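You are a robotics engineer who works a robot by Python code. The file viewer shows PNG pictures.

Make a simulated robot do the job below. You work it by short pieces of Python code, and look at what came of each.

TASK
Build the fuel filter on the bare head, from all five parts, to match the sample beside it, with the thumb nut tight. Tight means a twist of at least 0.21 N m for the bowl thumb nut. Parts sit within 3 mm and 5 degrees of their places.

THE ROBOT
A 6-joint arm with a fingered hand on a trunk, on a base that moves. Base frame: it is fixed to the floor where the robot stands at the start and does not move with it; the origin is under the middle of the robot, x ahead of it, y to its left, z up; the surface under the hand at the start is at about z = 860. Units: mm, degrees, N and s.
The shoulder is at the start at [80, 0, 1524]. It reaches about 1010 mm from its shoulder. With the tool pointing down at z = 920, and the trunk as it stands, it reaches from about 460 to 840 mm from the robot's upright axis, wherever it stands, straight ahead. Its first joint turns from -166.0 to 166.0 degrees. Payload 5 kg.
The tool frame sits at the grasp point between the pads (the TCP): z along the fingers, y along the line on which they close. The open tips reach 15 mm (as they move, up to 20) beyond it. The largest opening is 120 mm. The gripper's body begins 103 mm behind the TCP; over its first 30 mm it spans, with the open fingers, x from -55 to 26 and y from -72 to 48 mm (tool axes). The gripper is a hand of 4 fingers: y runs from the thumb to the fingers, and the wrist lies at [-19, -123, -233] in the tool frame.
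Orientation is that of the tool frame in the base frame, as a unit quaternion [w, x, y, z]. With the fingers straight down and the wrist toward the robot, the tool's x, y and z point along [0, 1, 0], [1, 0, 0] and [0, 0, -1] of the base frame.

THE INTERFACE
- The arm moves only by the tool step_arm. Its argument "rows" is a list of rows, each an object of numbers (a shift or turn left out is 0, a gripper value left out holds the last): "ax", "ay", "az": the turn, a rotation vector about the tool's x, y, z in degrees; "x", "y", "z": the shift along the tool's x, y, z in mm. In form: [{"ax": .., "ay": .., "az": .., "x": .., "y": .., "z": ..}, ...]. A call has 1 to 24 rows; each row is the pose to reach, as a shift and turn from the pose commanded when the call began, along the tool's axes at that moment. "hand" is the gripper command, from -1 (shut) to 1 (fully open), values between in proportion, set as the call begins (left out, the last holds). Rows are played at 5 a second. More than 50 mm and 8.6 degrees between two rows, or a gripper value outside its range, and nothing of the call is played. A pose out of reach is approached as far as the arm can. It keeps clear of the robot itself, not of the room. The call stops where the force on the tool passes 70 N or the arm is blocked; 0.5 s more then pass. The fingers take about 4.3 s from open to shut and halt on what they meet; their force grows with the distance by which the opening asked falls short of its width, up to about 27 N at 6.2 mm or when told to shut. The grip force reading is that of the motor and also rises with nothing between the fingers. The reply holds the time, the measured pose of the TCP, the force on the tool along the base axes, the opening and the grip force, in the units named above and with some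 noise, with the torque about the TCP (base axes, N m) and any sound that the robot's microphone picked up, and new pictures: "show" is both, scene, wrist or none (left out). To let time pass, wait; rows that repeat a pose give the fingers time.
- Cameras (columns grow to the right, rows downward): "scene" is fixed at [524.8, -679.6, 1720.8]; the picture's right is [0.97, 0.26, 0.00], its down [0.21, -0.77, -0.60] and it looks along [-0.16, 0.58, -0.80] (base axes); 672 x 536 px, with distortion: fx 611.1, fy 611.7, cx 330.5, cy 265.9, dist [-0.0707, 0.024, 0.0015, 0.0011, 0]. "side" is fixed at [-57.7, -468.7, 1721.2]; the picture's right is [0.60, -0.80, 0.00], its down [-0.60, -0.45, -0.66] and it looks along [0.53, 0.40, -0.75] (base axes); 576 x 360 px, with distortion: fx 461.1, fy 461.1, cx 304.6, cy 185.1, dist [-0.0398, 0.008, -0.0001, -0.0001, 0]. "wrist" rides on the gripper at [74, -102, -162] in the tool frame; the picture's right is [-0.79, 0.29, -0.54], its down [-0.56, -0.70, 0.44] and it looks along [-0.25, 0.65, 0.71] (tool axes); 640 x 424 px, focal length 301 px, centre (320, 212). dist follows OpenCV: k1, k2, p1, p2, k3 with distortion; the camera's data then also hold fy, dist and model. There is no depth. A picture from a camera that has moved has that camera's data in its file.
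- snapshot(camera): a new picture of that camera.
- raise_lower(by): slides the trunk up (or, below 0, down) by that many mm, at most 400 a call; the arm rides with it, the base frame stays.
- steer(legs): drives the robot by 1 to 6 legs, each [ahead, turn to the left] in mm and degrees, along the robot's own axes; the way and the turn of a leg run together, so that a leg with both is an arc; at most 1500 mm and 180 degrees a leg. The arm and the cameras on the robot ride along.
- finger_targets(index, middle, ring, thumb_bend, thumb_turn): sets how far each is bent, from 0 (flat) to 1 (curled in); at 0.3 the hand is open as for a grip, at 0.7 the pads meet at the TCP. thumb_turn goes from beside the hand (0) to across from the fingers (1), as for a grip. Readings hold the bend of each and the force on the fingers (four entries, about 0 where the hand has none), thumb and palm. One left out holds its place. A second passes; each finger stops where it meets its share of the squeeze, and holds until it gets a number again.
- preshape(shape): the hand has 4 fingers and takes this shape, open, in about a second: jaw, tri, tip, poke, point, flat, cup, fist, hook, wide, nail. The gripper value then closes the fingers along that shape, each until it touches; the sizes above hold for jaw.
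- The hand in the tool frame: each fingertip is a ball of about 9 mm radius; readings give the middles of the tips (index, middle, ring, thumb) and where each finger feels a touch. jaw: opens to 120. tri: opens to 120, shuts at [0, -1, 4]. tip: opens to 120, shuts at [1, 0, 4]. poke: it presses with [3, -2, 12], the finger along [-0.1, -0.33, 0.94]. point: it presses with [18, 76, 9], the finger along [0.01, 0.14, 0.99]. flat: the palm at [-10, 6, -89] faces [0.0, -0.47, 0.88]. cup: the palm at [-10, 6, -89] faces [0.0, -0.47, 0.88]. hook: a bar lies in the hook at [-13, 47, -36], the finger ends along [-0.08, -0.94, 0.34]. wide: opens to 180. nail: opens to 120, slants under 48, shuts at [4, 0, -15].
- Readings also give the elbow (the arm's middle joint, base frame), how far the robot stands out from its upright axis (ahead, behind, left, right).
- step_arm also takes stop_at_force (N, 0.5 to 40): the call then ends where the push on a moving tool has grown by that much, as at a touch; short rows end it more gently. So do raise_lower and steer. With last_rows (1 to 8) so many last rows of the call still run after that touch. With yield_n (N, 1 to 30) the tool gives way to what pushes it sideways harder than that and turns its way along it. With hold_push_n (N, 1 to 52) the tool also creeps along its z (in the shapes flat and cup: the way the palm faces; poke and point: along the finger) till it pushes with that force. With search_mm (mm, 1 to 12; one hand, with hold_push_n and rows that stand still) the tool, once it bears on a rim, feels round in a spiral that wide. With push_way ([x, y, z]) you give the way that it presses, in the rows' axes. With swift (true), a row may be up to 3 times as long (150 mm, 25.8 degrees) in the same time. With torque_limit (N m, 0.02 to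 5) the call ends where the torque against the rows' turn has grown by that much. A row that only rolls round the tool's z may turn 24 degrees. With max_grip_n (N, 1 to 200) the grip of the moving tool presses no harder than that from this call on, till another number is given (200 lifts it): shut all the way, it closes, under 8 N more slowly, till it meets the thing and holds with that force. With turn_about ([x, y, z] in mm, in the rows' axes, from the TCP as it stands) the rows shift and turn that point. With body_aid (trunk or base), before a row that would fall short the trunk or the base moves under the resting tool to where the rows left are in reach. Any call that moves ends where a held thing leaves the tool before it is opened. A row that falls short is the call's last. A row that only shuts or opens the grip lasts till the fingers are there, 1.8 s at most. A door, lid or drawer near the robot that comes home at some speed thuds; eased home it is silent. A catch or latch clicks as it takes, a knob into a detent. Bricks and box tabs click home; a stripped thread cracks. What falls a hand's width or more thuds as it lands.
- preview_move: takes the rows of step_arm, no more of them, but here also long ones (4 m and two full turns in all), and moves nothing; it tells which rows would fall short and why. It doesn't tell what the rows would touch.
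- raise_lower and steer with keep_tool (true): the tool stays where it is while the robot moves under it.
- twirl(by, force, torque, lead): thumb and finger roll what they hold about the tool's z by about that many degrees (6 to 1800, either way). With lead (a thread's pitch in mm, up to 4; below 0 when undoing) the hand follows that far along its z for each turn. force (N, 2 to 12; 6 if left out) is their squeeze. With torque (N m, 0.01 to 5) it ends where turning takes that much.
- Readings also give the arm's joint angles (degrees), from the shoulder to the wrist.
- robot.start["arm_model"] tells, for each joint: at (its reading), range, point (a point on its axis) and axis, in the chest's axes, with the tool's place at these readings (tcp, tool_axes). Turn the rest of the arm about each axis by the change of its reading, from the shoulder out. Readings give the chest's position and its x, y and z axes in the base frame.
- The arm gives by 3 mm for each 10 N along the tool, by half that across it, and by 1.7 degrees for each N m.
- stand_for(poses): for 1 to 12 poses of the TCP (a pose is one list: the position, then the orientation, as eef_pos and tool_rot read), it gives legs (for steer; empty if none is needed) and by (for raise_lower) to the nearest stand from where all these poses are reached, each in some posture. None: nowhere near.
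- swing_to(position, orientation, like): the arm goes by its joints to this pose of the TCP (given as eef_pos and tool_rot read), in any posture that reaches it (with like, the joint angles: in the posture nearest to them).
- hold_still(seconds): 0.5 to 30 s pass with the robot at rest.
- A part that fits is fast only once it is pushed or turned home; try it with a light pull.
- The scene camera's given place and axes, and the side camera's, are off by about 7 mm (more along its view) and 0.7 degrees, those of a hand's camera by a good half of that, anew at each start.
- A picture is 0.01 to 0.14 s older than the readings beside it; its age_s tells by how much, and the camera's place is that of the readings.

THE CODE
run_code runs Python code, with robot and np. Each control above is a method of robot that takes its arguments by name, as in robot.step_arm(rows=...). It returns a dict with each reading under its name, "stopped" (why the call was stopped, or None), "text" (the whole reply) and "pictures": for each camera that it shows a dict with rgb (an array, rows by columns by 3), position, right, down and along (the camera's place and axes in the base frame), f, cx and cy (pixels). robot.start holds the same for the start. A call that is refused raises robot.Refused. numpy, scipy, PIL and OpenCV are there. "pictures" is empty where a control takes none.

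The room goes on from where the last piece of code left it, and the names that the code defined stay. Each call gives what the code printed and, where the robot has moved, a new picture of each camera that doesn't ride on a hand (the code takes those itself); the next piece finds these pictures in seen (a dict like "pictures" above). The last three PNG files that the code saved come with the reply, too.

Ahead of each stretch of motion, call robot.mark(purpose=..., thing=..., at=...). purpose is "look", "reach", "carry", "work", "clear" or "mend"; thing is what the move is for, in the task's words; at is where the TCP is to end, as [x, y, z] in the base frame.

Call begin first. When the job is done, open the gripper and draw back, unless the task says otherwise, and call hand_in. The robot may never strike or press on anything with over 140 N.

Request:
begin()

```text
The code runs in /workdir/runs/start0.
time_s: 0.0
eef_pos: [562.3, 62.1, 1199.4]
tool_rot: [0.001, 0.707, 0.707, -0.001]
force: [0.4, 0.5, 0.3]
torque: [0.01, -0.02, 0.02]
grip_width: 119.6
gripper_force: 0.1
shape: jaw
bend: [0.3, 0.3, 0.3, 0.3, 0.97]
finger forces: [0.1, 0.0, 0.0, 0.0, 0.1, 0.1]
fingertips: [[8.5, 67.5, 4.7], [-14.6, 69.6, 4.8], [-37.1, 68.8, -0.1], [0.2, -68.7, 1.7]]
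joint angles: [-6.7, 18.7, 0.0, 133.2, -4.4, -115.1, 3.5]
elbow: [246.0, 20.6, 1149.7]
trunk travel left (down, up): [-803.0, 37.0]
robot x, y, heading: [-1.4, 2.1, -0.1]
stands out: [654.0, 296.0, 338.0, 338.0]
chest position: [-0.1, -0.5, 1524.7]
chest axes: [[1.0, 0.0, -0.0001], [0.0, 1.0, 0.0], [0.0001, 0.0, 1.0]]
at 0 s; pictures: scene, side
```

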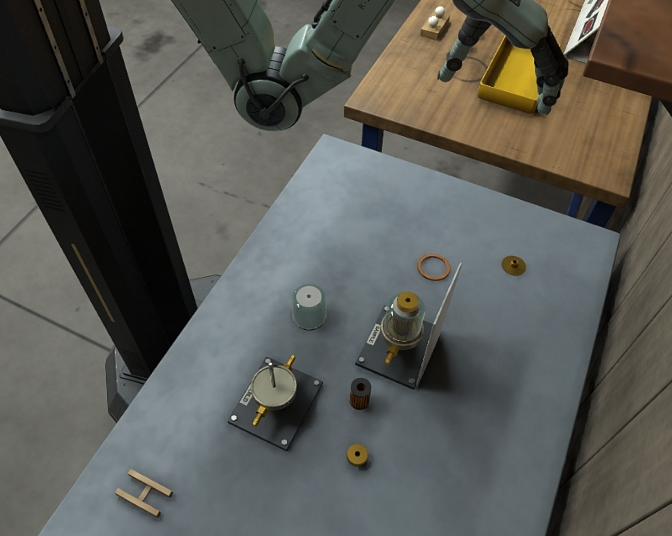

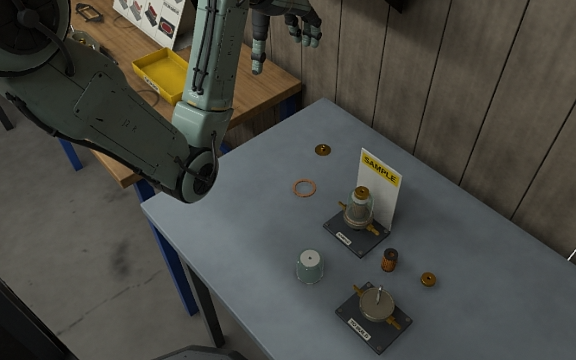

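```python
from PIL import Image
import cv2, json
print(robot.start.keys())
print(robot.start['arm_model'])
P={}
for c in ['scene','side','wrist']:
    r=robot.snapshot(camera=c)
    print(r['text'])
    p=r['pictures'][c]; P[c]=p
    print({k:v for k,v in p.items() if k!='rgb'})
def crop(p,box,s,name):
    im=Image.fromarray(p['rgb'] if isinstance(p,dict) else p).crop(box)
    im.resize((im.width*s,im.height*s),Image.BICUBIC).save(name)
crop(P['scene'],(210,230,550,490),4,'a.png')
crop(P['side'],(270,130,460,360),5,'b.png')
crop(P['wrist'],(0,0,640,424),2,'c.png')
```

```text
dict_keys(['stopped', 'text', 'time_s', 'eef_pos', 'tool_rot', 'force', 'torque', 'grip_width', 'gripper_force', 'shape', 'bend', 'finger forces', 'fingertips', 'joint angles', 'elbow', 'trunk travel left (down, up)', 'robot x, y, heading', 'stands out', 'chest position', 'chest axes', 'pictures', 'arm_model'])
{'at': [-6.68, 18.7, 0.0, 133.23, -4.43, -115.06, 3.46], 'range': [[-164.0, 164.0], [-66.0, 124.0], [0.0, 0.0], [2.0, 147.0], [-164.0, 164.0], [-115.0, 115.0], [-172.0, 172.0]], 'point': [[79.9, 0.0, 105.1], [79.9, 0.0, 0.1], [118.8, 4.5, -115.6], [246.0, 19.4, -373.1], [330.7, 29.4, -295.4], [438.7, 42.0, -91.4], [480.8, 42.0, -147.3]], 'axis': [[0.0001, 0.0, -1.0], [0.1163, -0.9932, 0.0], [0.0, 0.0, 0.0], [0.1163, -0.9932, 0.0], [0.4672, 0.0547, 0.8824], [0.0483, -0.9982, 0.0363], [0.6018, 0.0001, -0.7986]], 'slides': [False, False, False, False, False, False, False], 'tcp': [561.6, 61.5, -324.4], 'tool_axes': [[0.0, 1.0, 0.0], [1.0, 0.0, 0.0], [0.0, 0.0, -1.0]]}
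taken
{'position': array([ 524.8, -679.6, 1720.8]), 'right': array([0.9657, 0.2597, 0.    ]), 'down': array([ 0.208 , -0.7732, -0.599 ]), 'along': array([-0.1556,  0.5785, -0.8007]), 'f': 611.1, 'cx': 330.5, 'cy': 265.9, 'fy': 611.7, 'dist': array([-0.0707,  0.024 ,  0.0015,  0.0011,  0.    ]), 'model': 'radial', 'age_s': 0.091}
taken
{'position': array([ -57.7, -468.7, 1721.2]), 'right': array([ 0.6041, -0.7969,  0.    ]), 'down': array([-0.5987, -0.4538, -0.66  ]), 'along': array([ 0.526 ,  0.3987, -0.7513]), 'f': 461.1, 'cx': 304.6, 'cy': 185.1, 'fy': 461.1, 'dist': array([-0.0398,  0.008 , -0.0001, -0.0001,  0.    ]), 'model': 'radial', 'age_s': 0.074}
taken
{'position': array([ 461. ,  133.1, 1361.3]), 'right': array([ 0.2882, -0.7898,  0.5415]), 'down': array([-0.7002, -0.5595, -0.4435]), 'along': array([ 0.6533, -0.2513, -0.7143]), 'f': 301.4, 'cx': 320.0, 'cy': 212.0, 'age_s': 0.05}
at 0 s; pictures: a.png, b.png, c.png
```

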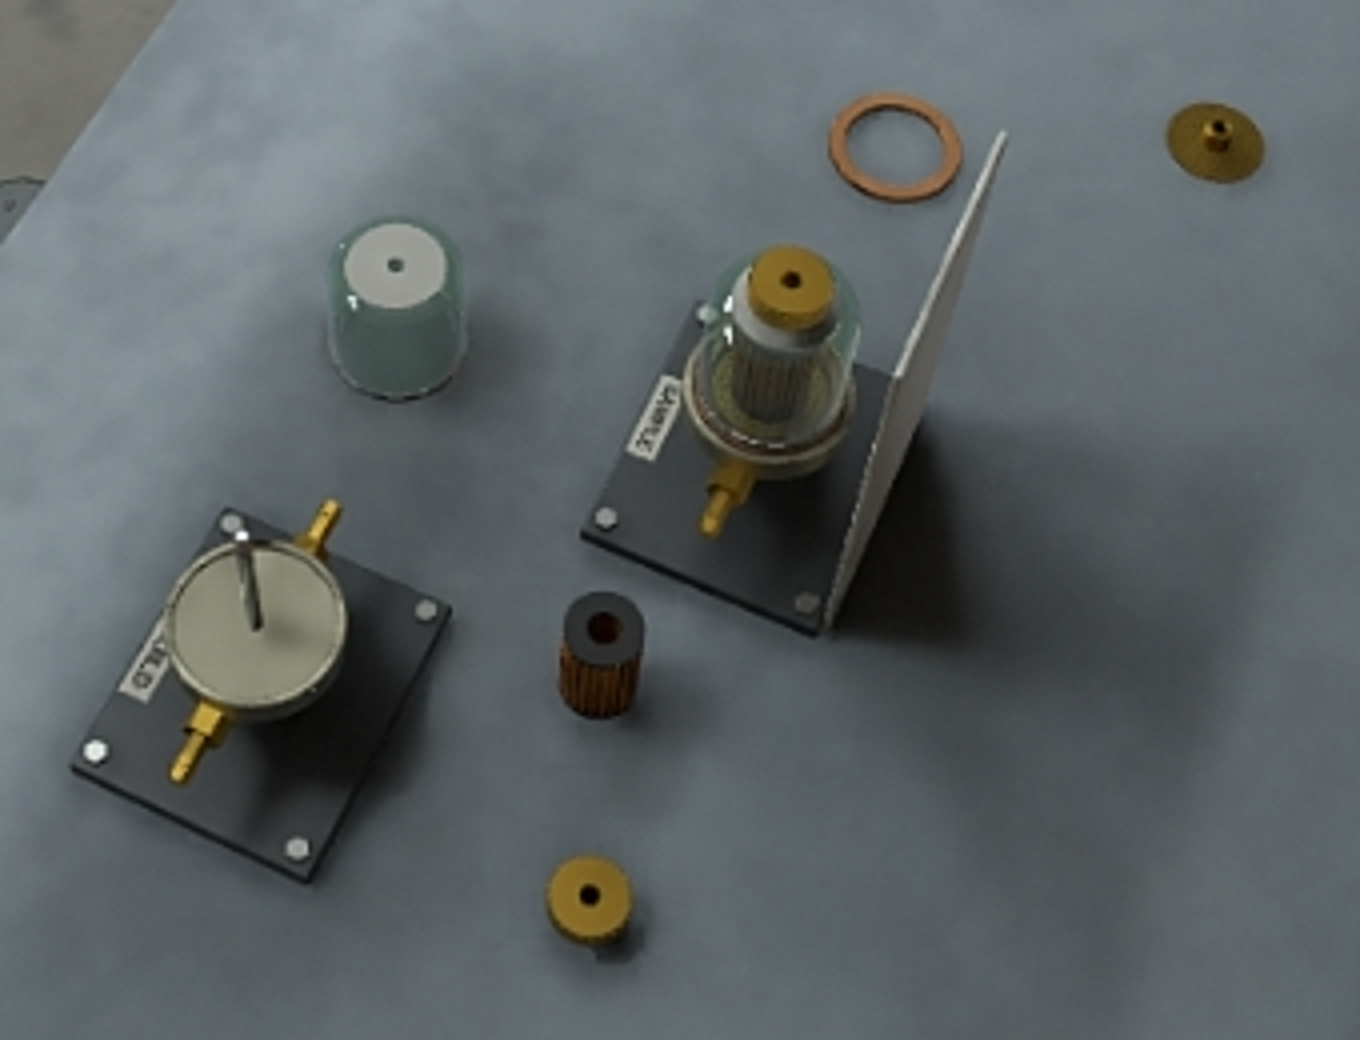

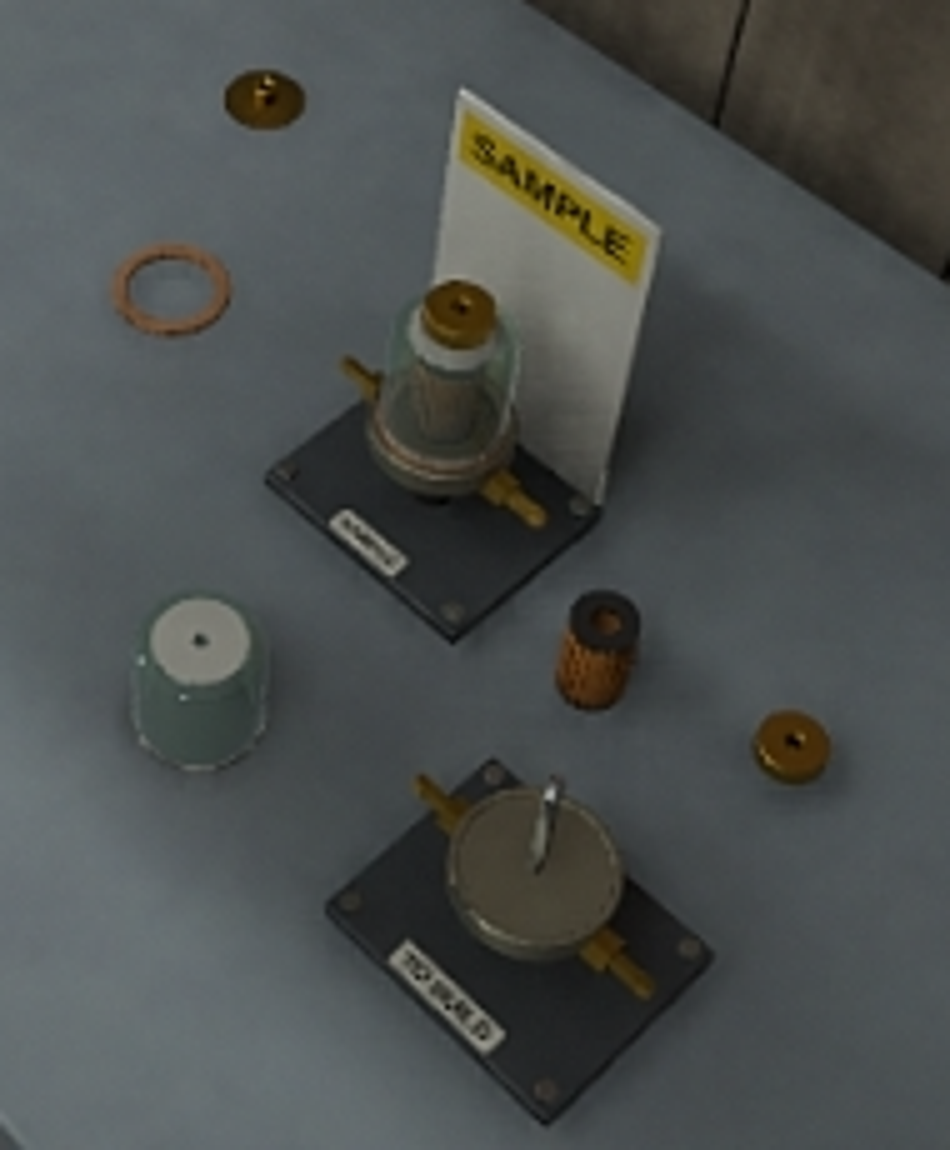

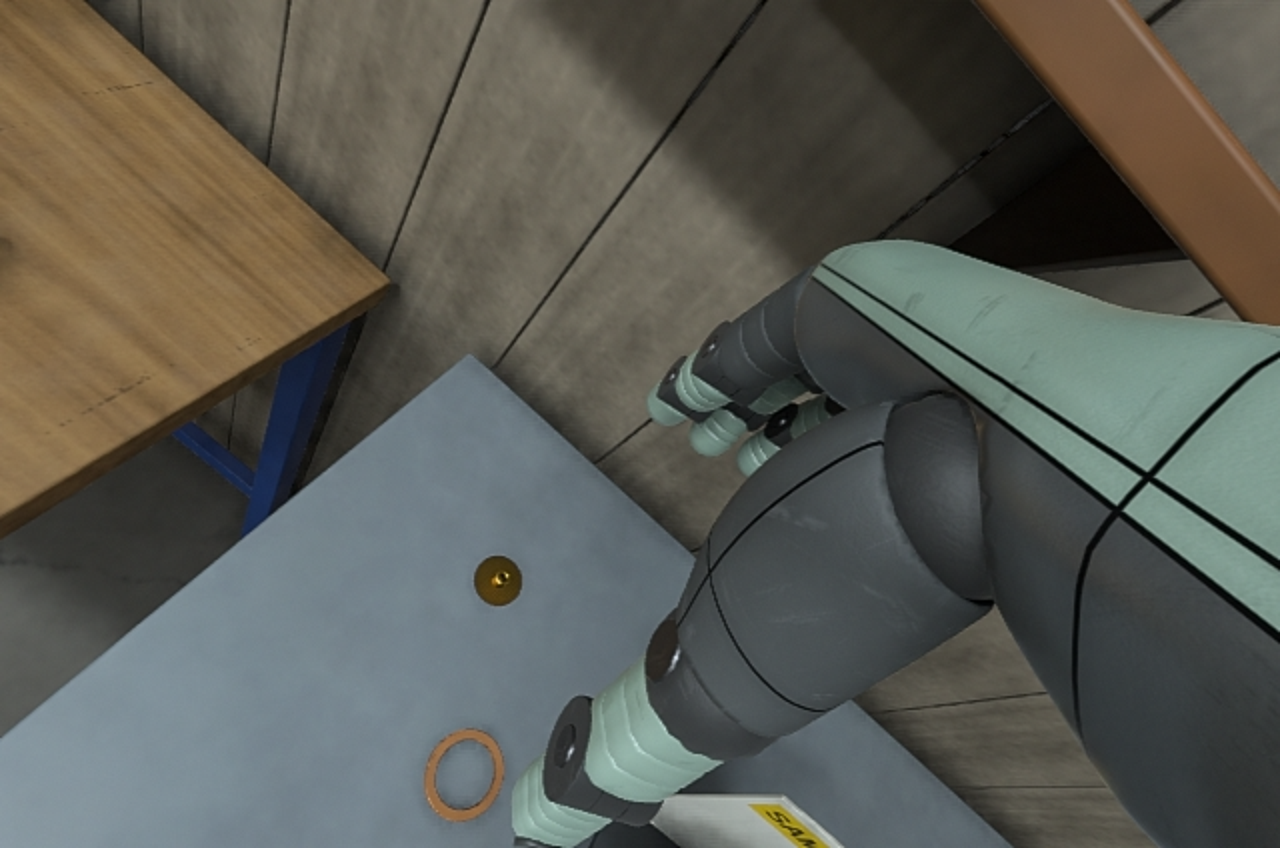

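```python
def avg(c,n=12):
    a=[]
    for i in range(n):
        p=robot.snapshot(camera=c)['pictures'][c]; a.append(p['rgb'].astype(float))
    p=dict(p); p['f32']=np.mean(a,0); p['rgb']=np.clip(p['f32']+.5,0,255).astype(np.uint8); return p
P0={c:avg(c) for c in ['scene','side','wrist']}
def crop(p,box,s,name,gam=1.0,marks=None):
    a=p['f32'] if 'f32' in p else p['rgb'].astype(float)
    x0,y0,x1,y1=[int(v) for v in box]
    M=np.array([[s,0,-(x0-0.5)*s-0.5],[0,s,-(y0-0.5)*s-0.5]],float)
    a=cv2.warpAffine(a.astype(np.float32),M,((x1-x0)*s,(y1-y0)*s),flags=cv2.INTER_CUBIC)
    a=(255*(np.clip(a,0,255)/255)**gam).astype(np.uint8).copy()
    if marks is not None:
        for u,v in marks:
            cv2.circle(a,(int(round((u-x0+.5)*s-.5)),int(round((v-y0+.5)*s-.5))),1,(255,0,0),-1)
    if name: Image.fromarray(a).save(name)
    return a
crop(P0['scene'],(350,275,450,385),10,'a.png',0.7)
crop(P0['side'],(325,175,395,255),14,'b.png',0.6)
crop(P0['scene'],(235,345,385,480),8,'c.png',0.7)
```

```text
at 0 s; pictures: a.png, b.png, c.png
```

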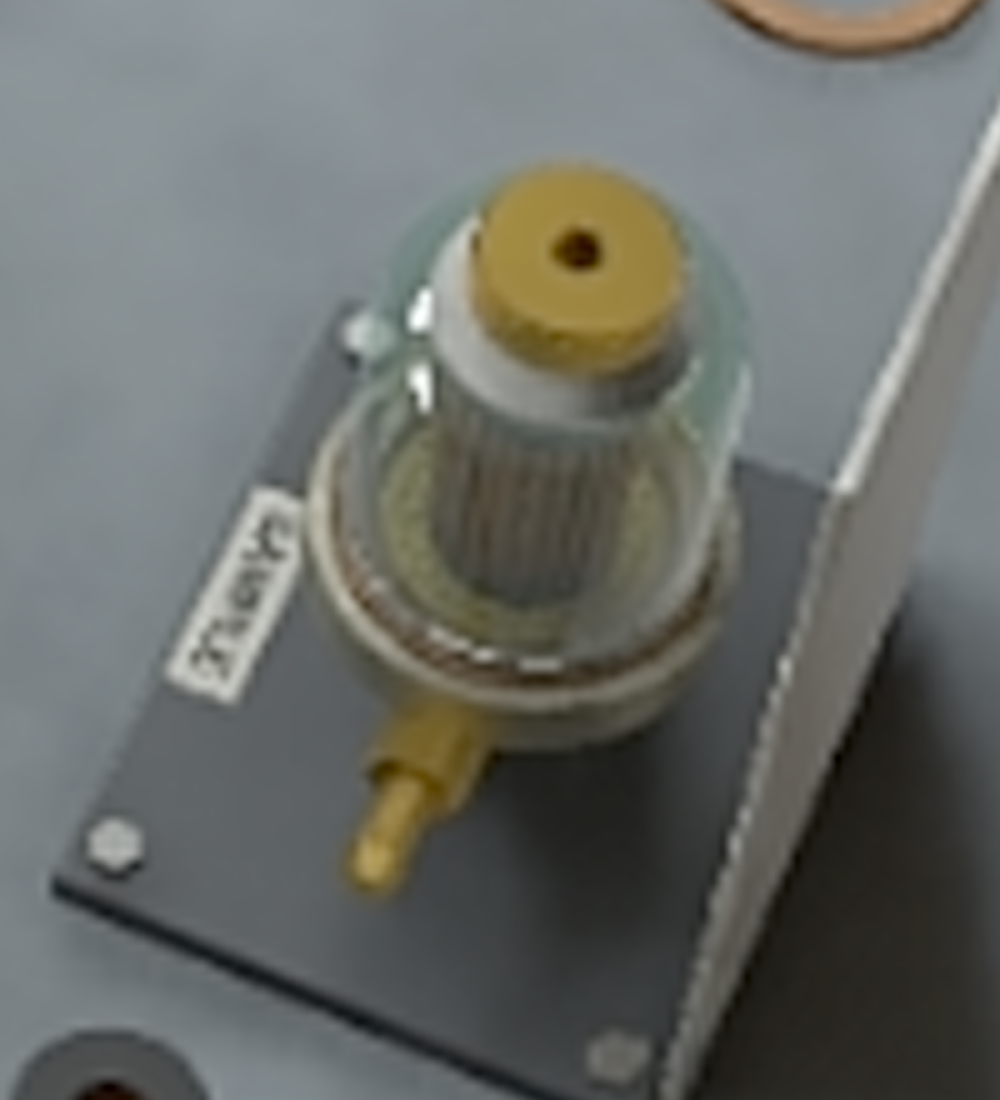

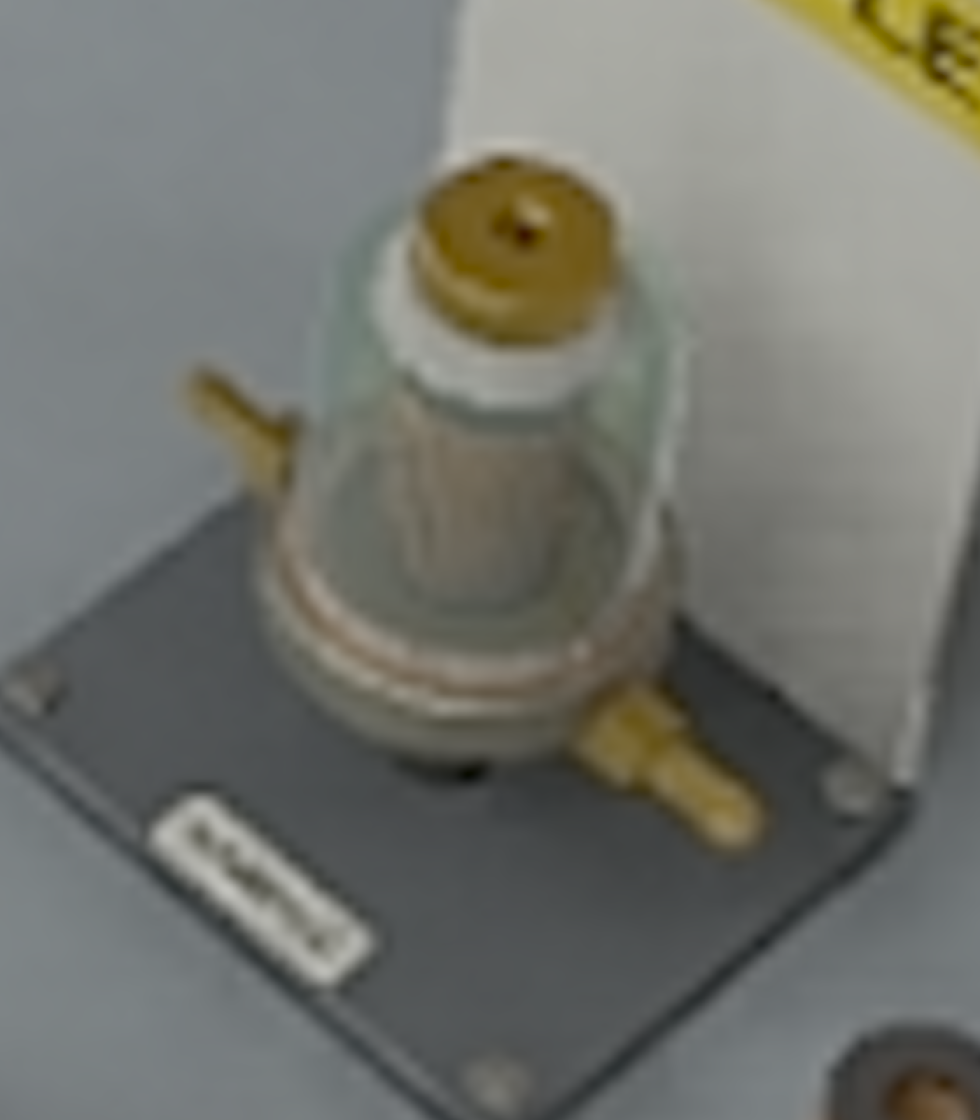

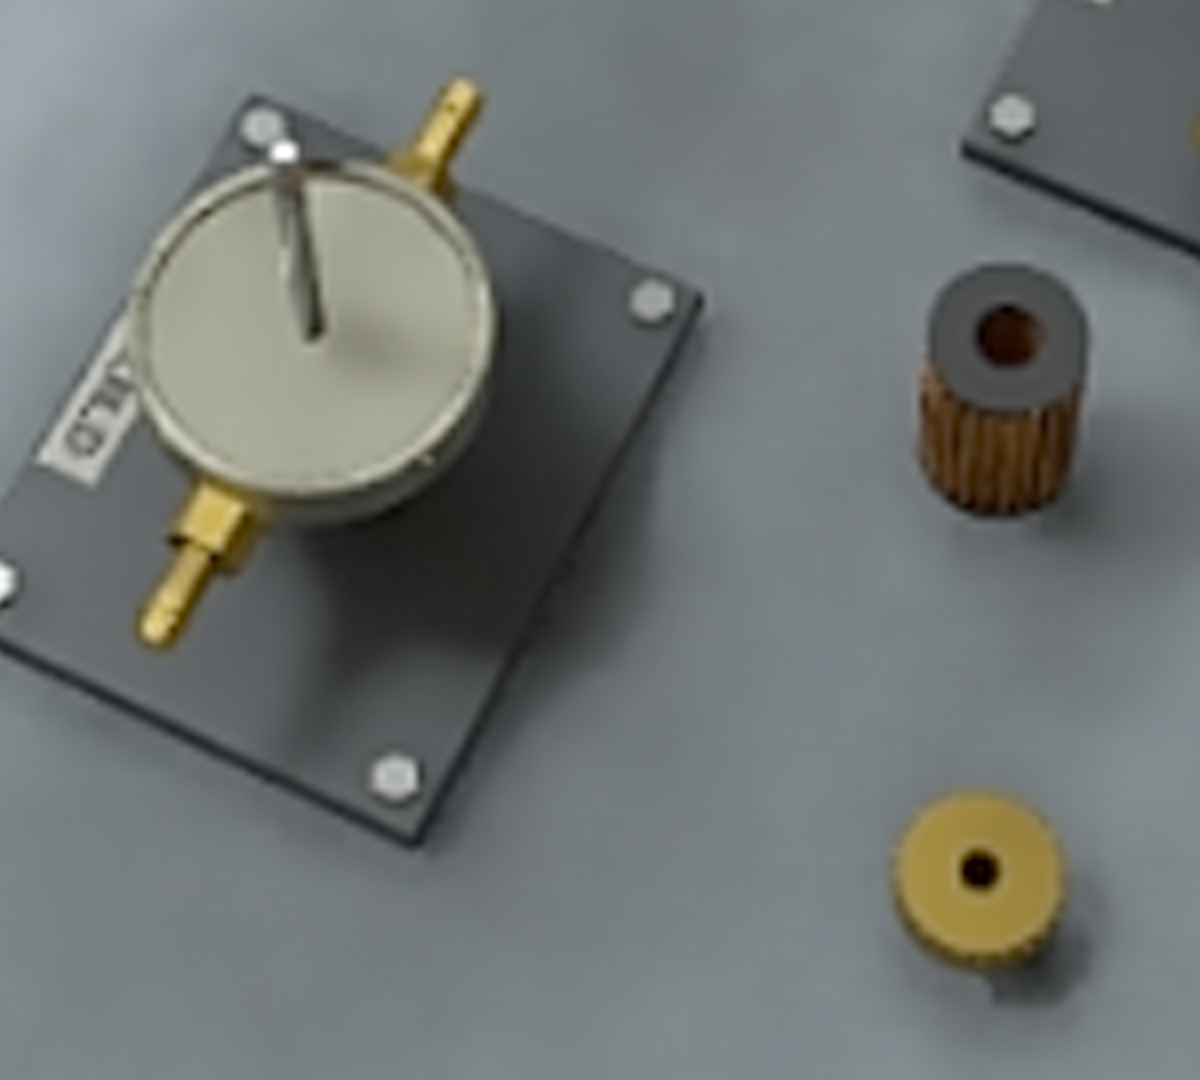

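```python
from scipy.spatial.transform import Rotation as Rot
from scipy.optimize import least_squares
np.set_printoptions(precision=2,suppress=True,linewidth=160)
def camR(p):
    R=np.array([p['right'],p['down'],p['along']],float)
    U,_,V=np.linalg.svd(R); return U@V
def Kd(p):
    return np.array([[p['f'],0,p['cx']],[0,p.get('fy',p['f']),p['cy']],[0,0,1.]]), np.array(p.get('dist',np.zeros(5)),float)
def proj(p,X):
    X=np.atleast_2d(np.array(X,float)); K,d=Kd(p)
    Y=(X-p['position'])@camR(p).T
    x=Y[:,0]/Y[:,2]; y=Y[:,1]/Y[:,2]; r2=x*x+y*y
    k=1+d[0]*r2+d[1]*r2*r2+d[4]*r2**3
    xd=x*k+2*d[2]*x*y+d[3]*(r2+2*x*x); yd=y*k+d[2]*(r2+2*y*y)+2*d[3]*x*y
    return np.c_[K[0,0]*xd+K[0,2],K[1,1]*yd+K[1,2]]
def ray(p,uv):
    K,d=Kd(p)
    n=cv2.undistortPoints(np.array(uv,float).reshape(-1,1,2),K,d).reshape(-1,2)
    v=np.c_[n,np.ones(len(n))]@camR(p)
    return v/np.linalg.norm(v,axis=1,keepdims=True)
def onz(p,uv,z):
    v=ray(p,uv); o=np.array(p['position']); return o+v*((z-o[2])/v[:,2])[:,None]
def tri(obs):
    A=np.zeros((3,3));b=np.zeros(3)
    for p,uv in obs:
        v=ray(p,uv)[0]; M=np.eye(3)-np.outer(v,v); A+=M; b+=M@p['position']
    X=np.linalg.solve(A,b)
    return X,[ (proj(p,X)[0]-uv).round(1) for p,uv in obs]
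sc=lambda x,y:(210+(x+.5)/4-.5,230+(y+.5)/4-.5)
sd=lambda x,y:(270+(x+.5)/5-.5,130+(y+.5)/5-.5)
wr=lambda x,y:((x+.5)/2-.5,(y+.5)/2-.5)
F={'gasket':(sc(895,146),sd(171,288)),'screen_top':(sc(1218,128),sd(266,82)),'screen':(sc(1215,142),sd(265,99)),
'bowl_top':(sc(395,265),sd(200,640)),'elem_top':(sc(604,628),sd(605,620)),'nut_top':(sc(589,895),sd(793,741)),
'stud_top':(sc(242,536),sd(556,781)),'stud_base':(sc(257,625),sd(539,866)),'s_nut':(sc(791,280),sd(460,306)),
'b1':(sc(231,523),sd(492,774)),'b2':(sc(426,610),sd(689,946)),'b3':(sc(297,848),sd(546,1088)),'b4':(sc(95,750),sd(350,900)),
'sb3':(sc(807,602),sd(580,507)),'sb4':(sc(606,517),sd(452,611)),'sb1':(sc(707,314),sd(287,470))}
for k,(a,b) in F.items(): print(k,*tri([(P0['scene'],a),(P0['side'],b)]))
print(tri([(P0['scene'],F['gasket'][0]),(P0['wrist'],wr(464,775))]))
print(tri([(P0['scene'],F['screen'][0]),(P0['wrist'],wr(498,580))]))
print(onz(P0['wrist'],[wr(464,775),wr(498,580)],862))
crop(P0['scene'],(405,240,535,290),10,'a.png',0.7)
crop(P0['wrist'],(200,265,280,420),8,'b.png',0.7)
crop(P0['scene'],(280,275,340,340),14,'c.png',0.7)
```

```text
gasket [532.43 -18.69 869.19] [array([-0.1,  0.2]), array([-0.1, -0.1])]
screen_top [667.18  20.36 881.01] [array([ 0.3, -0.6]), array([0.2, 0.4])]
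screen [668.41  21.91 867.94] [array([ 0. , -0.1]), array([0. , 0.1])]
bowl_top [ 351.45 -170.7   923.91] [array([-0.3,  0.5]), array([-0.2, -0.4])]
elem_top [ 465.89 -294.76  912.62] [array([-0.2,  0.4]), array([-0.2, -0.3])]
nut_top [ 482.23 -380.31  880.4 ] [array([-0.2,  0.3]), array([-0.2, -0.2])]
stud_top [ 346.88 -331.15  990.01] [array([-0.5,  0.7]), array([-0.4, -0.6])]
stud_base [ 347.54 -332.67  925.92] [array([-0.5,  0.7]), array([-0.3, -0.5])]
s_nut [ 505.25 -189.05 1000.89] [array([-0.1,  0.2]), array([-0.1, -0.1])]
b1 [ 339.75 -314.49  976.51] [array([ 2. , -3.1]), array([1.5, 2.4])]
b2 [ 384.1  -354.01  921.7 ] [array([-22.3,  25.6]), array([-11.1, -23.4])]
b3 [ 352.85 -353.2   749.18] [array([-3. ,  4.3]), array([-2.1, -3.5])]
b4 [ 299.7  -322.29  876.67] [array([ 14.5, -29.9]), array([16.7, 19.8])]
sb3 [ 535.11 -247.28  876.04] [array([-0.3,  0.5]), array([-0.2, -0.4])]
sb4 [ 453.16 -231.71  876.64] [array([-0.2,  0.3]), array([-0.1, -0.2])]
sb1 [ 471.59 -130.83  877.38] [array([-0.3,  0.5]), array([-0.2, -0.3])]
(array([532.05, -17.5 , 868.16]), [array([-0.3, -0. ]), array([ 0.1, -0.4])])
(array([669.79,  24.57, 865.04]), [array([ 0.6, -0.1]), array([-0.2,  0.6])])
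[[532.42 -19.43 862.  ]
 [672.11  24.05 862.  ]]
at 0 s; pictures: a.png, b.png, c.png
```

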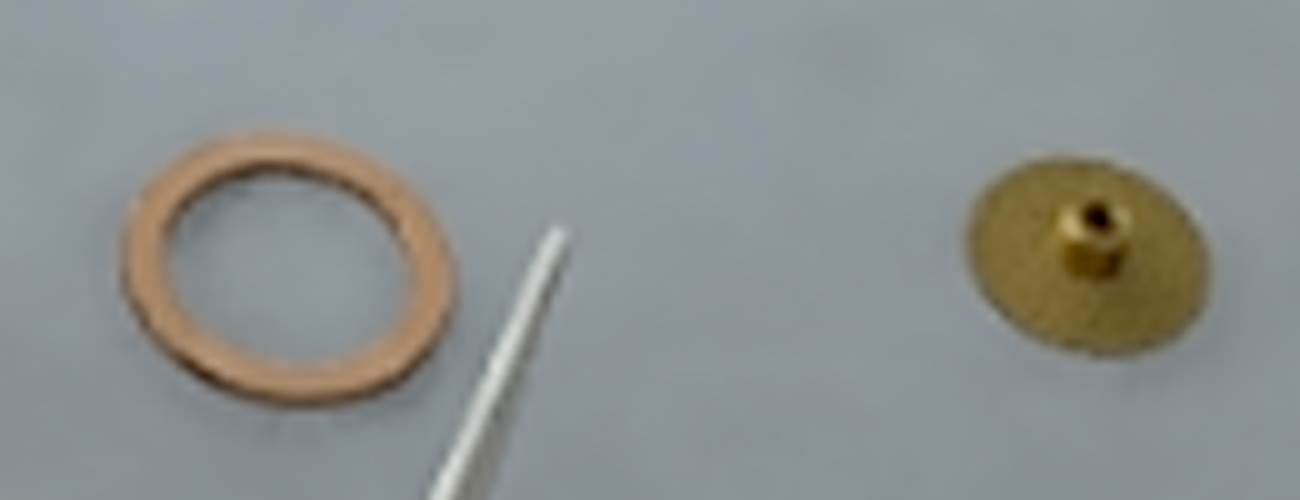

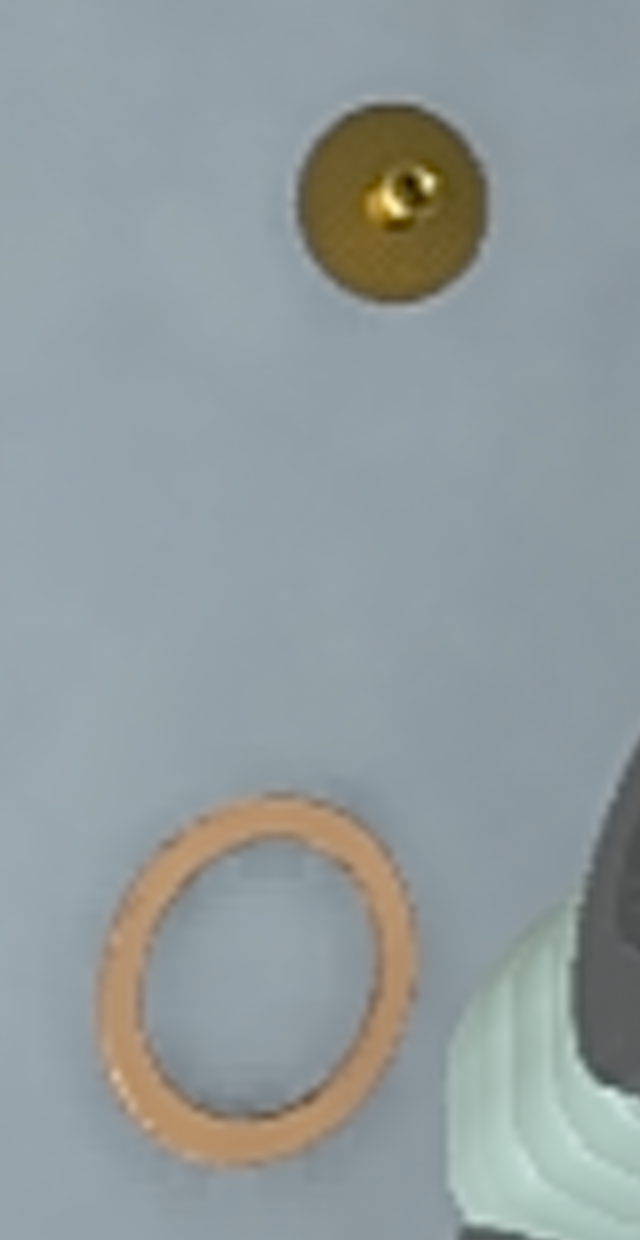

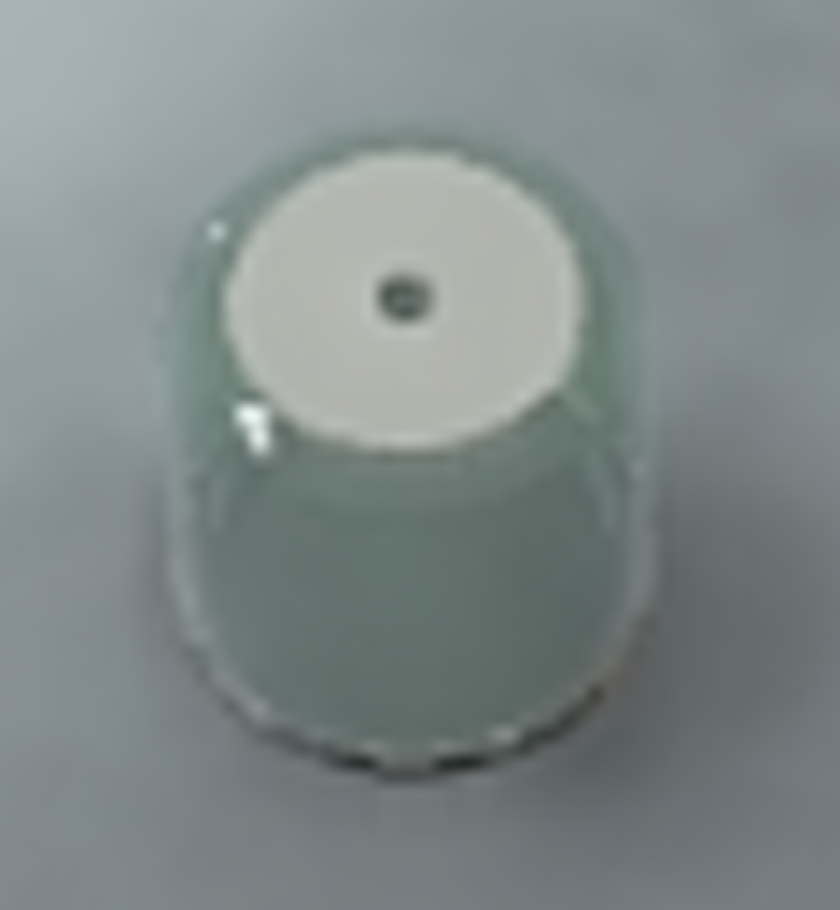

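```python
F['b1']=(sc(231,523),sd(350,900));F['b2']=(sc(426,610),sd(492,774));F['b3']=(sc(297,848),sd(689,946));F['b4']=(sc(95,750),sd(546,1088))
F['sign1']=(sc(1004,132),sd(462,89));F['sign2']=(sc(897,375),sd(660,229))
for k in ['b1','b2','b3','b4','sign1','sign2']: print(k,*tri([(P0['scene'],F[k][0]),(P0['side'],F[k][1])]))
print('corners',tri([(P0['scene'],(324,134.5)),(P0['side'],(141,205))]),tri([(P0['scene'],(620,234)),(P0['side'],(324,97.5))]))
r=robot.snapshot(camera='wrist'); print(r.keys())
for i in range(4):
    p=robot.snapshot(camera='wrist')['pictures']['wrist']; print(p['position'],p['along']*1000)
AM=robot.start['arm_model']
q0=np.array(AM['at']); pts=np.array(AM['point']); axs=np.array(AM['axis']); rng=np.array(AM['range'])
def fk(q):
    T=np.eye(4); js=[]
    for i in range(7):
        js.append(T[:3,:3]@pts[i]+T[:3,3])
        if i==2: continue
        R=Rot.from_rotvec(axs[i]/np.linalg.norm(axs[i])*np.radians(q[i]-q0[i])).as_matrix()
        A=np.eye(4);A[:3,:3]=R;A[:3,3]=pts[i]-R@pts[i]; T=T@A
    return T[:3,:3]@np.array(AM['tcp'])+T[:3,3], T[:3,:3]@np.array(AM['tool_axes']).T, np.array(js)
R0=np.array([[0,1,0],[1,0,0],[0,0,-1.]]).T
def Ryaw(a): return Rot.from_euler('z',a,degrees=True).as_matrix()@R0
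idx=[0,1,3,4,5,6]
def ik(p,R,chest=(0,0,1524),qi=None):
    qi=q0.copy() if qi is None else np.array(qi,float)
    def f(x):
        q=np.zeros(7);q[idx]=x; a,B,_=fk(q)
        return np.r_[a+chest-p,300*Rot.from_matrix(B@R.T).as_rotvec()]
    s=least_squares(f,qi[idx]); q=np.zeros(7);q[idx]=s.x
    return q,np.abs(s.fun).max(),fk(q)[2][3]+chest
tg={'gasket':(532,-19,875),'screen':(668,22,875),'elem':(466,-295,900),'bowl':(351,-171,900),'bowlhi':(351,-171,1050),'nut':(482,-380,880),'headlo':(347,-332,935),'headhi':(347,-332,1050)}
for bx in [0,-120]:
  for k,p in tg.items():
    for yaw in [30,0,-30,-60,-90]:
        q,e,el=ik(np.array(p),Ryaw(yaw),(bx,0,1524))
        print(bx,k,yaw,q.round(0),round(e,1),el.round(0),'OK' if np.all((q>=rng[:,0])&(q<=rng[:,1])) and e<1 else 'xx')
```

```text
b1 [ 313.99 -273.11  878.45] [array([-0.3,  0.4]), array([-0.2, -0.3])]
b2 [ 396.46 -287.65  876.11] [array([-0.2,  0.4]), array([-0.2, -0.3])]
b3 [ 377.7  -389.78  877.71] [array([-0.2,  0.3]), array([-0.2, -0.2])]
b4 [ 295.36 -374.47  878.28] [array([-0.3,  0.5]), array([-0.3, -0.4])]
sign1 [ 566.06 -145.58 1052.74] [array([-0.2,  0.3]), array([-0.1, -0.2])]
sign2 [ 546.36 -250.74 1052.28] [array([ 0., -0.]), array([0., 0.])]
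corners (array([256.06, 262.61, 865.19]), [array([-0.6,  1.2]), array([-0.5, -1. ])]) (array([856.82, 152.01, 861.49]), [array([-0.1,  0.2]), array([-0. , -0.1])])
dict_keys(['stopped', 'text', 'taken', 'pictures'])
[ 461.   133.1 1361.3] [ 653.3 -251.3 -714.3]
[ 461.   133.1 1361.3] [ 653.3 -251.3 -714.3]
[ 461.   133.1 1361.3] [ 653.3 -251.3 -714.3]
[ 461.   133.1 1361.3] [ 653.3 -251.3 -714.3]
0 gasket 30 [ 15.  -2.   0.  97.  27. -70. -49.] 0.0 [ 106.   -7. 1116.] OK
0 gasket 0 [  7.  -7.   0. 102.   5. -59.  -8.] 0.0 [  69.    1. 1115.] OK
0 gasket -30 [ -4.  -6.   0. 101. -22. -65.  38.] 0.0 [  75.   -0. 1115.] OK
0 gasket -60 [-12.   0.   0.  95. -35. -83.  72.] 0.0 [ 119.    8. 1117.] OK
0 gasket -90 [ -14.    9.    0.   84.  -37. -101.   99.] 0.0 [ 181.   24. 1128.] OK
0 screen 30 [  7.  17.   0.  73.  24. -61. -43.] 0.0 [ 234.  -18. 1146.] OK
0 screen 0 [ -0.  12.   0.  80.  -0. -55.   0.] 0.0 [ 204.    1. 1134.] OK
0 screen -30 [ -8.  14.   0.  77. -25. -63.  44.] 0.0 [ 214.   19. 1138.] OK
0 screen -60 [-13.  22.   0.  66. -36. -78.  78.] 0.0 [ 260.   42. 1160.] OK
0 screen -90 [-14.  34.   0.  45. -36. -90. 108.] 0.0 [ 332.   64. 1208.] OK
0 elem 30 [ 52.  13.   0.  83.  37. -90. -80.] 0.0 [ 160. -103. 1136.] OK
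0 elem 0 [ 50.   4.   0.  94.  29. -75. -52.] 0.0 [ 124.  -52. 1121.] OK
0 elem -30 [ 43.  -2.   0. 101.   9. -63. -14.] 0.0 [  99.  -18. 1116.] OK
0 elem -60 [ 33.  -2.   0. 101. -17. -67.  29.] 0.0 [ 100.  -13. 1116.] OK
0 elem -90 [ 25.   3.   0.  95. -33. -82.  65.] 0.0 [ 137.  -27. 1120.] OK
0 bowl 30 [ 55. -11.   0. 110.  37. -94. -81.] 0.0 [  58.   31. 1117.] OK
0 bowl 0 [ 52. -20.   0. 117.  30. -75. -54.] 0.0 [  18.   79. 1128.] OK
0 bowl -30 [ 39. -26.   0. 121.   6. -59. -11.] 0.0 [ -30.   90. 1141.] OK
0 bowl -60 [ 21. -25.   0. 120. -24. -67.  43.] 0.0 [ -46.   49. 1138.] OK
0 bowl -90 [ 11. -18.   0. 115. -36. -90.  77.] 0.0 [  -4.   16. 1124.] OK
0 bowlhi 30 [  55.   -5.    0.  130.   41. -115.  -63.] 0.0 [  83.   -5. 1115.] xx
0 bowlhi 0 [ 52. -14.   0. 139.  29. -99. -41.] 0.0 [  44.   47. 1119.] OK
0 bowlhi -30 [ 39. -20.   0. 144.   6. -87.  -8.] 0.0 [  -2.   67. 1129.] OK
0 bowlhi -60 [ 21. -19.   0. 143. -22. -93.  32.] 0.0 [ -11.   35. 1127.] OK
0 bowlhi -90 [  11.  -11.    0.  137.  -40. -112.   60.] 0.0 [  38.    8. 1117.] OK
0 nut 30 [ 56.  26.   0.  60.  37. -85. -90.] 0.0 [ 199. -179. 1176.] OK
0 nut 0 [ 55.  16.   0.  76.  31. -71. -60.] 0.0 [ 164. -120. 1142.] OK
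0 nut -30 [ 50.   9.   0.  86.  14. -59. -23.] 0.0 [ 144.  -75. 1127.] OK
0 nut -60 [ 41.   7.   0.  87. -13. -60.  22.] 0.0 [ 146.  -58. 1125.] OK
0 nut -90 [ 34.  12.   0.  82. -31. -73.  60.] 0.0 [ 179.  -67. 1133.] OK
0 headlo 30 [  67.    9.    0.   94.   38. -105.  -88.] 0.0 [ 120.  -97. 1129.] OK
0 headlo 0 [ 68.   0.   0. 105.  34. -89. -63.] 0.0 [  96.  -39. 1117.] OK
0 headlo -30 [ 62.  -7.   0. 113.  20. -74. -32.] 0.0 [  74.   12. 1115.] OK
0 headlo -60 [ 51. -11.   0. 116.  -6. -69.   9.] 0.0 [  57.   28. 1117.] OK
0 headlo -90 [ 40.  -7.   0. 113. -28. -81.  48.] 0.0 [  69.    9. 1115.] OK
0 headhi 30 [  67.   14.    0.  108.   43. -119.  -75.] 0.0 [ 132. -124. 1138.] xx
0 headhi 0 [  68.    6.    0.  119.   35. -105.  -52.] 0.0 [ 109.  -72. 1123.] OK
0 headhi -30 [ 62.  -2.   0. 127.  19. -93. -26.] 0.0 [  92.  -23. 1116.] OK
0 headhi -60 [ 51.  -5.   0. 131.  -5. -89.   7.] 0.0 [  82.   -3. 1115.] OK
0 headhi -90 [ 40.  -2.   0. 128. -28. -99.  39.] 0.0 [  99.  -17. 1116.] OK
-120 gasket 30 [ 12.  15.   0.  76.  26. -64. -48.] 0.0 [ 102.  -29. 1142.] OK
-120 gasket 0 [  5.  10.   0.  83.   4. -56.  -6.] 0.0 [  69.   -9. 1130.] OK
-120 gasket -30 [ -3.  11.   0.  82. -22. -62.  38.] 0.0 [  75.    6. 1132.] OK
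-120 gasket -60 [ -9.  18.   0.  72. -35. -77.  73.] 0.0 [ 118.   25. 1148.] OK
-120 gasket -90 [-11.  29.   0.  55. -36. -91. 102.] 0.0 [ 185.   42. 1185.] OK
-120 screen 30 [  5.  42.   0.  30.  30. -45. -52.] 0.0 [ 261.  -28. 1249.] OK
-120 screen 0 [ -0.  34.   0.  46.  -0. -43.   0.] 0.0 [ 218.    1. 1207.] OK
-120 screen -30 [ -6.  36.   0.  41. -28. -50.  49.] 0.0 [ 230.   30. 1219.] OK
-120 screen -60 [-10.  51.   0.  12. -42. -56.  92.] 7.6 [ 296.   62. 1300.] xx
-120 screen -90 [-11.  53.   0.  12. -37. -71. 115.] 35.4 [ 302.   68. 1311.] xx
-120 elem 30 [ 42.  26.   0.  63.  36. -79. -76.] 0.0 [ 119. -145. 1176.] OK
-120 elem 0 [ 39.  17.   0.  78.  25. -66. -44.] 0.0 [  79.  -98. 1145.] OK
-120 elem -30 [ 33.  12.   0.  85.   2. -59.  -3.] 0.0 [  62.  -66. 1134.] OK
-120 elem -60 [ 25.  13.   0.  83. -22. -66.  39.] 0.0 [  77.  -54. 1136.] OK
-120 elem -90 [ 19.  20.   0.  73. -35. -81.  73.] 0.0 [ 125.  -58. 1154.] OK
-120 bowl 30 [ 40.   1.   0.  98.  35. -86. -69.] 0.0 [  -6.  -29. 1118.] OK
-120 bowl 0 [ 35.  -7.   0. 107.  22. -69. -38.] 0.0 [ -50.    7. 1115.] OK
-120 bowl -30 [ 25. -11.   0. 110.  -4. -62.   6.] 0.0 [ -76.   16. 1117.] OK
-120 bowl -60 [ 13.  -8.   0. 108. -27. -74.  48.] 0.0 [ -60.    5. 1116.] OK
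-120 bowl -90 [  7.  -1.   0. 100. -37. -93.  79.] 0.0 [  -7.   -4. 1116.] OK
-120 bowlhi 30 [  40.    6.    0.  118.   36. -106.  -54.] 0.0 [  23.  -54. 1124.] OK
-120 bowlhi 0 [ 35.  -1.   0. 127.  20. -94. -28.] 0.0 [ -15.  -18. 1116.] OK
-120 bowlhi -30 [ 25.  -5.   0. 131.  -3. -89.   4.] 0.0 [ -36.   -2. 1115.] OK
-120 bowlhi -60 [ 13.  -2.   0. 128. -26. -98.  37.] 0.0 [ -18.   -5. 1116.] OK
-120 bowlhi -90 [   7.    5.    0.  120.  -40. -113.   62.] 0.0 [  32.   -9. 1122.] OK
-120 nut 30 [ 47.  47.   0.  22.  40. -65. -94.] 0.0 [ 180. -237. 1274.] OK
-120 nut 0 [ 45.  29.   0.  55.  30. -60. -55.] 0.0 [ 123. -163. 1186.] OK
-120 nut -30 [ 40.  22.   0.  67.   7. -52. -12.] 0.0 [ 105. -120. 1161.] OK
-120 nut -60 [ 33.  22.   0.  67. -19. -56.  34.] 0.0 [ 118. -101. 1161.] OK
-120 nut -90 [ 27.  29.   0.  55. -35. -69.  71.] 0.0 [ 165. -105. 1186.] OK
-120 headlo 30 [ 55.  18.   0.  82.  37. -95. -80.] 0.0 [  53. -132. 1148.] OK
-120 headlo 0 [ 53.   9.   0.  95.  29. -80. -52.] 0.0 [  20.  -80. 1128.] OK
-120 headlo -30 [ 47.   3.   0. 102.  11. -69. -17.] 0.0 [  -1.  -41. 1119.] OK
-120 headlo -60 [ 37.   2.   0. 103. -14. -71.  23.] 0.0 [  -0.  -30. 1118.] OK
-120 headlo -90 [ 30.   6.   0.  98. -32. -84.  58.] 0.0 [  33.  -41. 1124.] OK
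-120 headhi 30 [  55.   21.    0.   96.   39. -109.  -69.] 0.0 [  66. -150. 1159.] OK
-120 headhi 0 [ 53.  13.   0. 109.  29. -97. -43.] 0.0 [  38. -104. 1137.] OK
-120 headhi -30 [ 47.   7.   0. 116.  10. -88. -14.] 0.0 [  23.  -66. 1125.] OK
-120 headhi -60 [ 37.   7.   0. 118. -13. -89.  19.] 0.0 [  28.  -52. 1124.] OK
-120 headhi -90 [  30.   11.    0.  112.  -32. -100.   48.] 0.0 [  61.  -57. 1132.] OK
at 0 s; pictures: none, as the robot has not moved
```

```python
def quat(R):
    x,y,z,w=Rot.from_matrix(R).as_quat(); return [w,x,y,z]
def Rq(q): return Rot.from_quat([q[1],q[2],q[3],q[0]]).as_matrix()
CMD={'p':np.array([561.8,61.6,1199.6]),'R':R0.copy()}
def row(p,R,base=None):
    b=base or CMD
    d=b['R'].T@(np.array(p,float)-b['p']); a=Rot.from_matrix(b['R'].T@R).as_rotvec(degrees=True)
    return dict(x=d[0],y=d[1],z=d[2],ax=a[0],ay=a[1],az=a[2])
for k,yaw in [('gasket',0),('gasket',-40),('screen',0),('screen',-40),('elem',-40),('bowl',-40),('bowl',0),('bowlhi',-40),('nut',-40),('headlo',-40),('headlo',0),('headlo',-80),('headhi',-40)]:
    r=robot.preview_move(rows=[row(tg[k],Ryaw(yaw))]); print(k,yaw,r['text'])
print(robot.stand_for(poses=[list(map(float,tg[k]))+quat(Ryaw(-40)) for k in tg])['text'])
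crop(P0['scene'],(0,0,672,536),2,'a.png',0.6)
crop(P0['side'],(0,0,576,360),2,'b.png',0.6)
```

```text
gasket 0 every row is in reach
fingertips at the last pose, as now bent (base frame): [[600.0, -11.0, 871.0], [601.0, -33.0, 870.0], [601.0, -55.0, 875.0], [463.0, -19.0, 873.0]]
gasket -40 every row is in reach
fingertips at the last pose, as now bent (base frame): [[589.0, -57.0, 871.0], [576.0, -74.0, 870.0], [562.0, -91.0, 875.0], [479.0, 25.0, 873.0]]
screen 0 every row is in reach
fingertips at the last pose, as now bent (base frame): [[736.0, 30.0, 871.0], [737.0, 8.0, 870.0], [737.0, -14.0, 875.0], [599.0, 22.0, 873.0]]
screen -40 every row is in reach
fingertips at the last pose, as now bent (base frame): [[725.0, -16.0, 871.0], [712.0, -33.0, 870.0], [698.0, -50.0, 875.0], [615.0, 66.0, 873.0]]
elem -40 every row is in reach
fingertips at the last pose, as now bent (base frame): [[523.0, -333.0, 896.0], [510.0, -350.0, 895.0], [496.0, -367.0, 900.0], [413.0, -251.0, 898.0]]
bowl -40 would fall short: row 1 (row 1: the arm would meet the robot's body; short by 175.0 mm and 16.0 degrees; no clear posture reaches the last pose from here; it does with the base 100.0 mm ahead and 0.0 to the left; it does with the tool turned by [10.0, 11.0, 0.0] degrees about the base axes; with body_aid the robot looks for a place from which the rows are in reach)
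fingertips at the last pose, as now bent (base frame): [[408.0, -209.0, 896.0], [395.0, -226.0, 895.0], [381.0, -243.0, 900.0], [298.0, -127.0, 898.0]]
bowl 0 would fall short: row 1 (row 1: the arm would meet the robot's body; short by 151.0 mm and 0.0 degrees; another posture of the arm reaches the last pose; with body_aid the robot looks for a place from which the rows are in reach)
fingertips at the last pose, as now bent (base frame): [[419.0, -163.0, 896.0], [420.0, -185.0, 895.0], [420.0, -207.0, 900.0], [282.0, -171.0, 898.0]]
bowlhi -40 would fall short: row 1 (row 1: the arm would meet the robot's body; short by 65.0 mm and 8.0 degrees; no clear posture reaches the last pose from here; it does with the base -100.0 mm ahead and 0.0 to the left; it does with the tool turned by [10.0, 11.0, 0.0] degrees about the base axes; with body_aid the robot looks for a place from which the rows are in reach)
fingertips at the last pose, as now bent (base frame): [[408.0, -209.0, 1046.0], [395.0, -226.0, 1045.0], [381.0, -243.0, 1050.0], [298.0, -127.0, 1048.0]]
nut -40 every row is in reach
fingertips at the last pose, as now bent (base frame): [[539.0, -418.0, 876.0], [526.0, -435.0, 875.0], [512.0, -452.0, 880.0], [429.0, -336.0, 878.0]]
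headlo -40 every row is in reach
fingertips at the last pose, as now bent (base frame): [[404.0, -370.0, 931.0], [391.0, -387.0, 930.0], [377.0, -404.0, 935.0], [294.0, -288.0, 933.0]]
headlo 0 every row is in reach
fingertips at the last pose, as now bent (base frame): [[415.0, -324.0, 931.0], [416.0, -346.0, 930.0], [416.0, -368.0, 935.0], [278.0, -332.0, 933.0]]
headlo -80 every row is in reach
fingertips at the last pose, as now bent (base frame): [[367.0, -398.0, 931.0], [345.0, -403.0, 930.0], [323.0, -406.0, 935.0], [335.0, -264.0, 933.0]]
headhi -40 every row is in reach
fingertips at the last pose, as now bent (base frame): [[404.0, -370.0, 1046.0], [391.0, -387.0, 1045.0], [377.0, -404.0, 1050.0], [294.0, -288.0, 1048.0]]
legs: [[-75.0, 0.0]]
by: -100.0
at 0 s; pictures: scene, side, a.png, b.png
```

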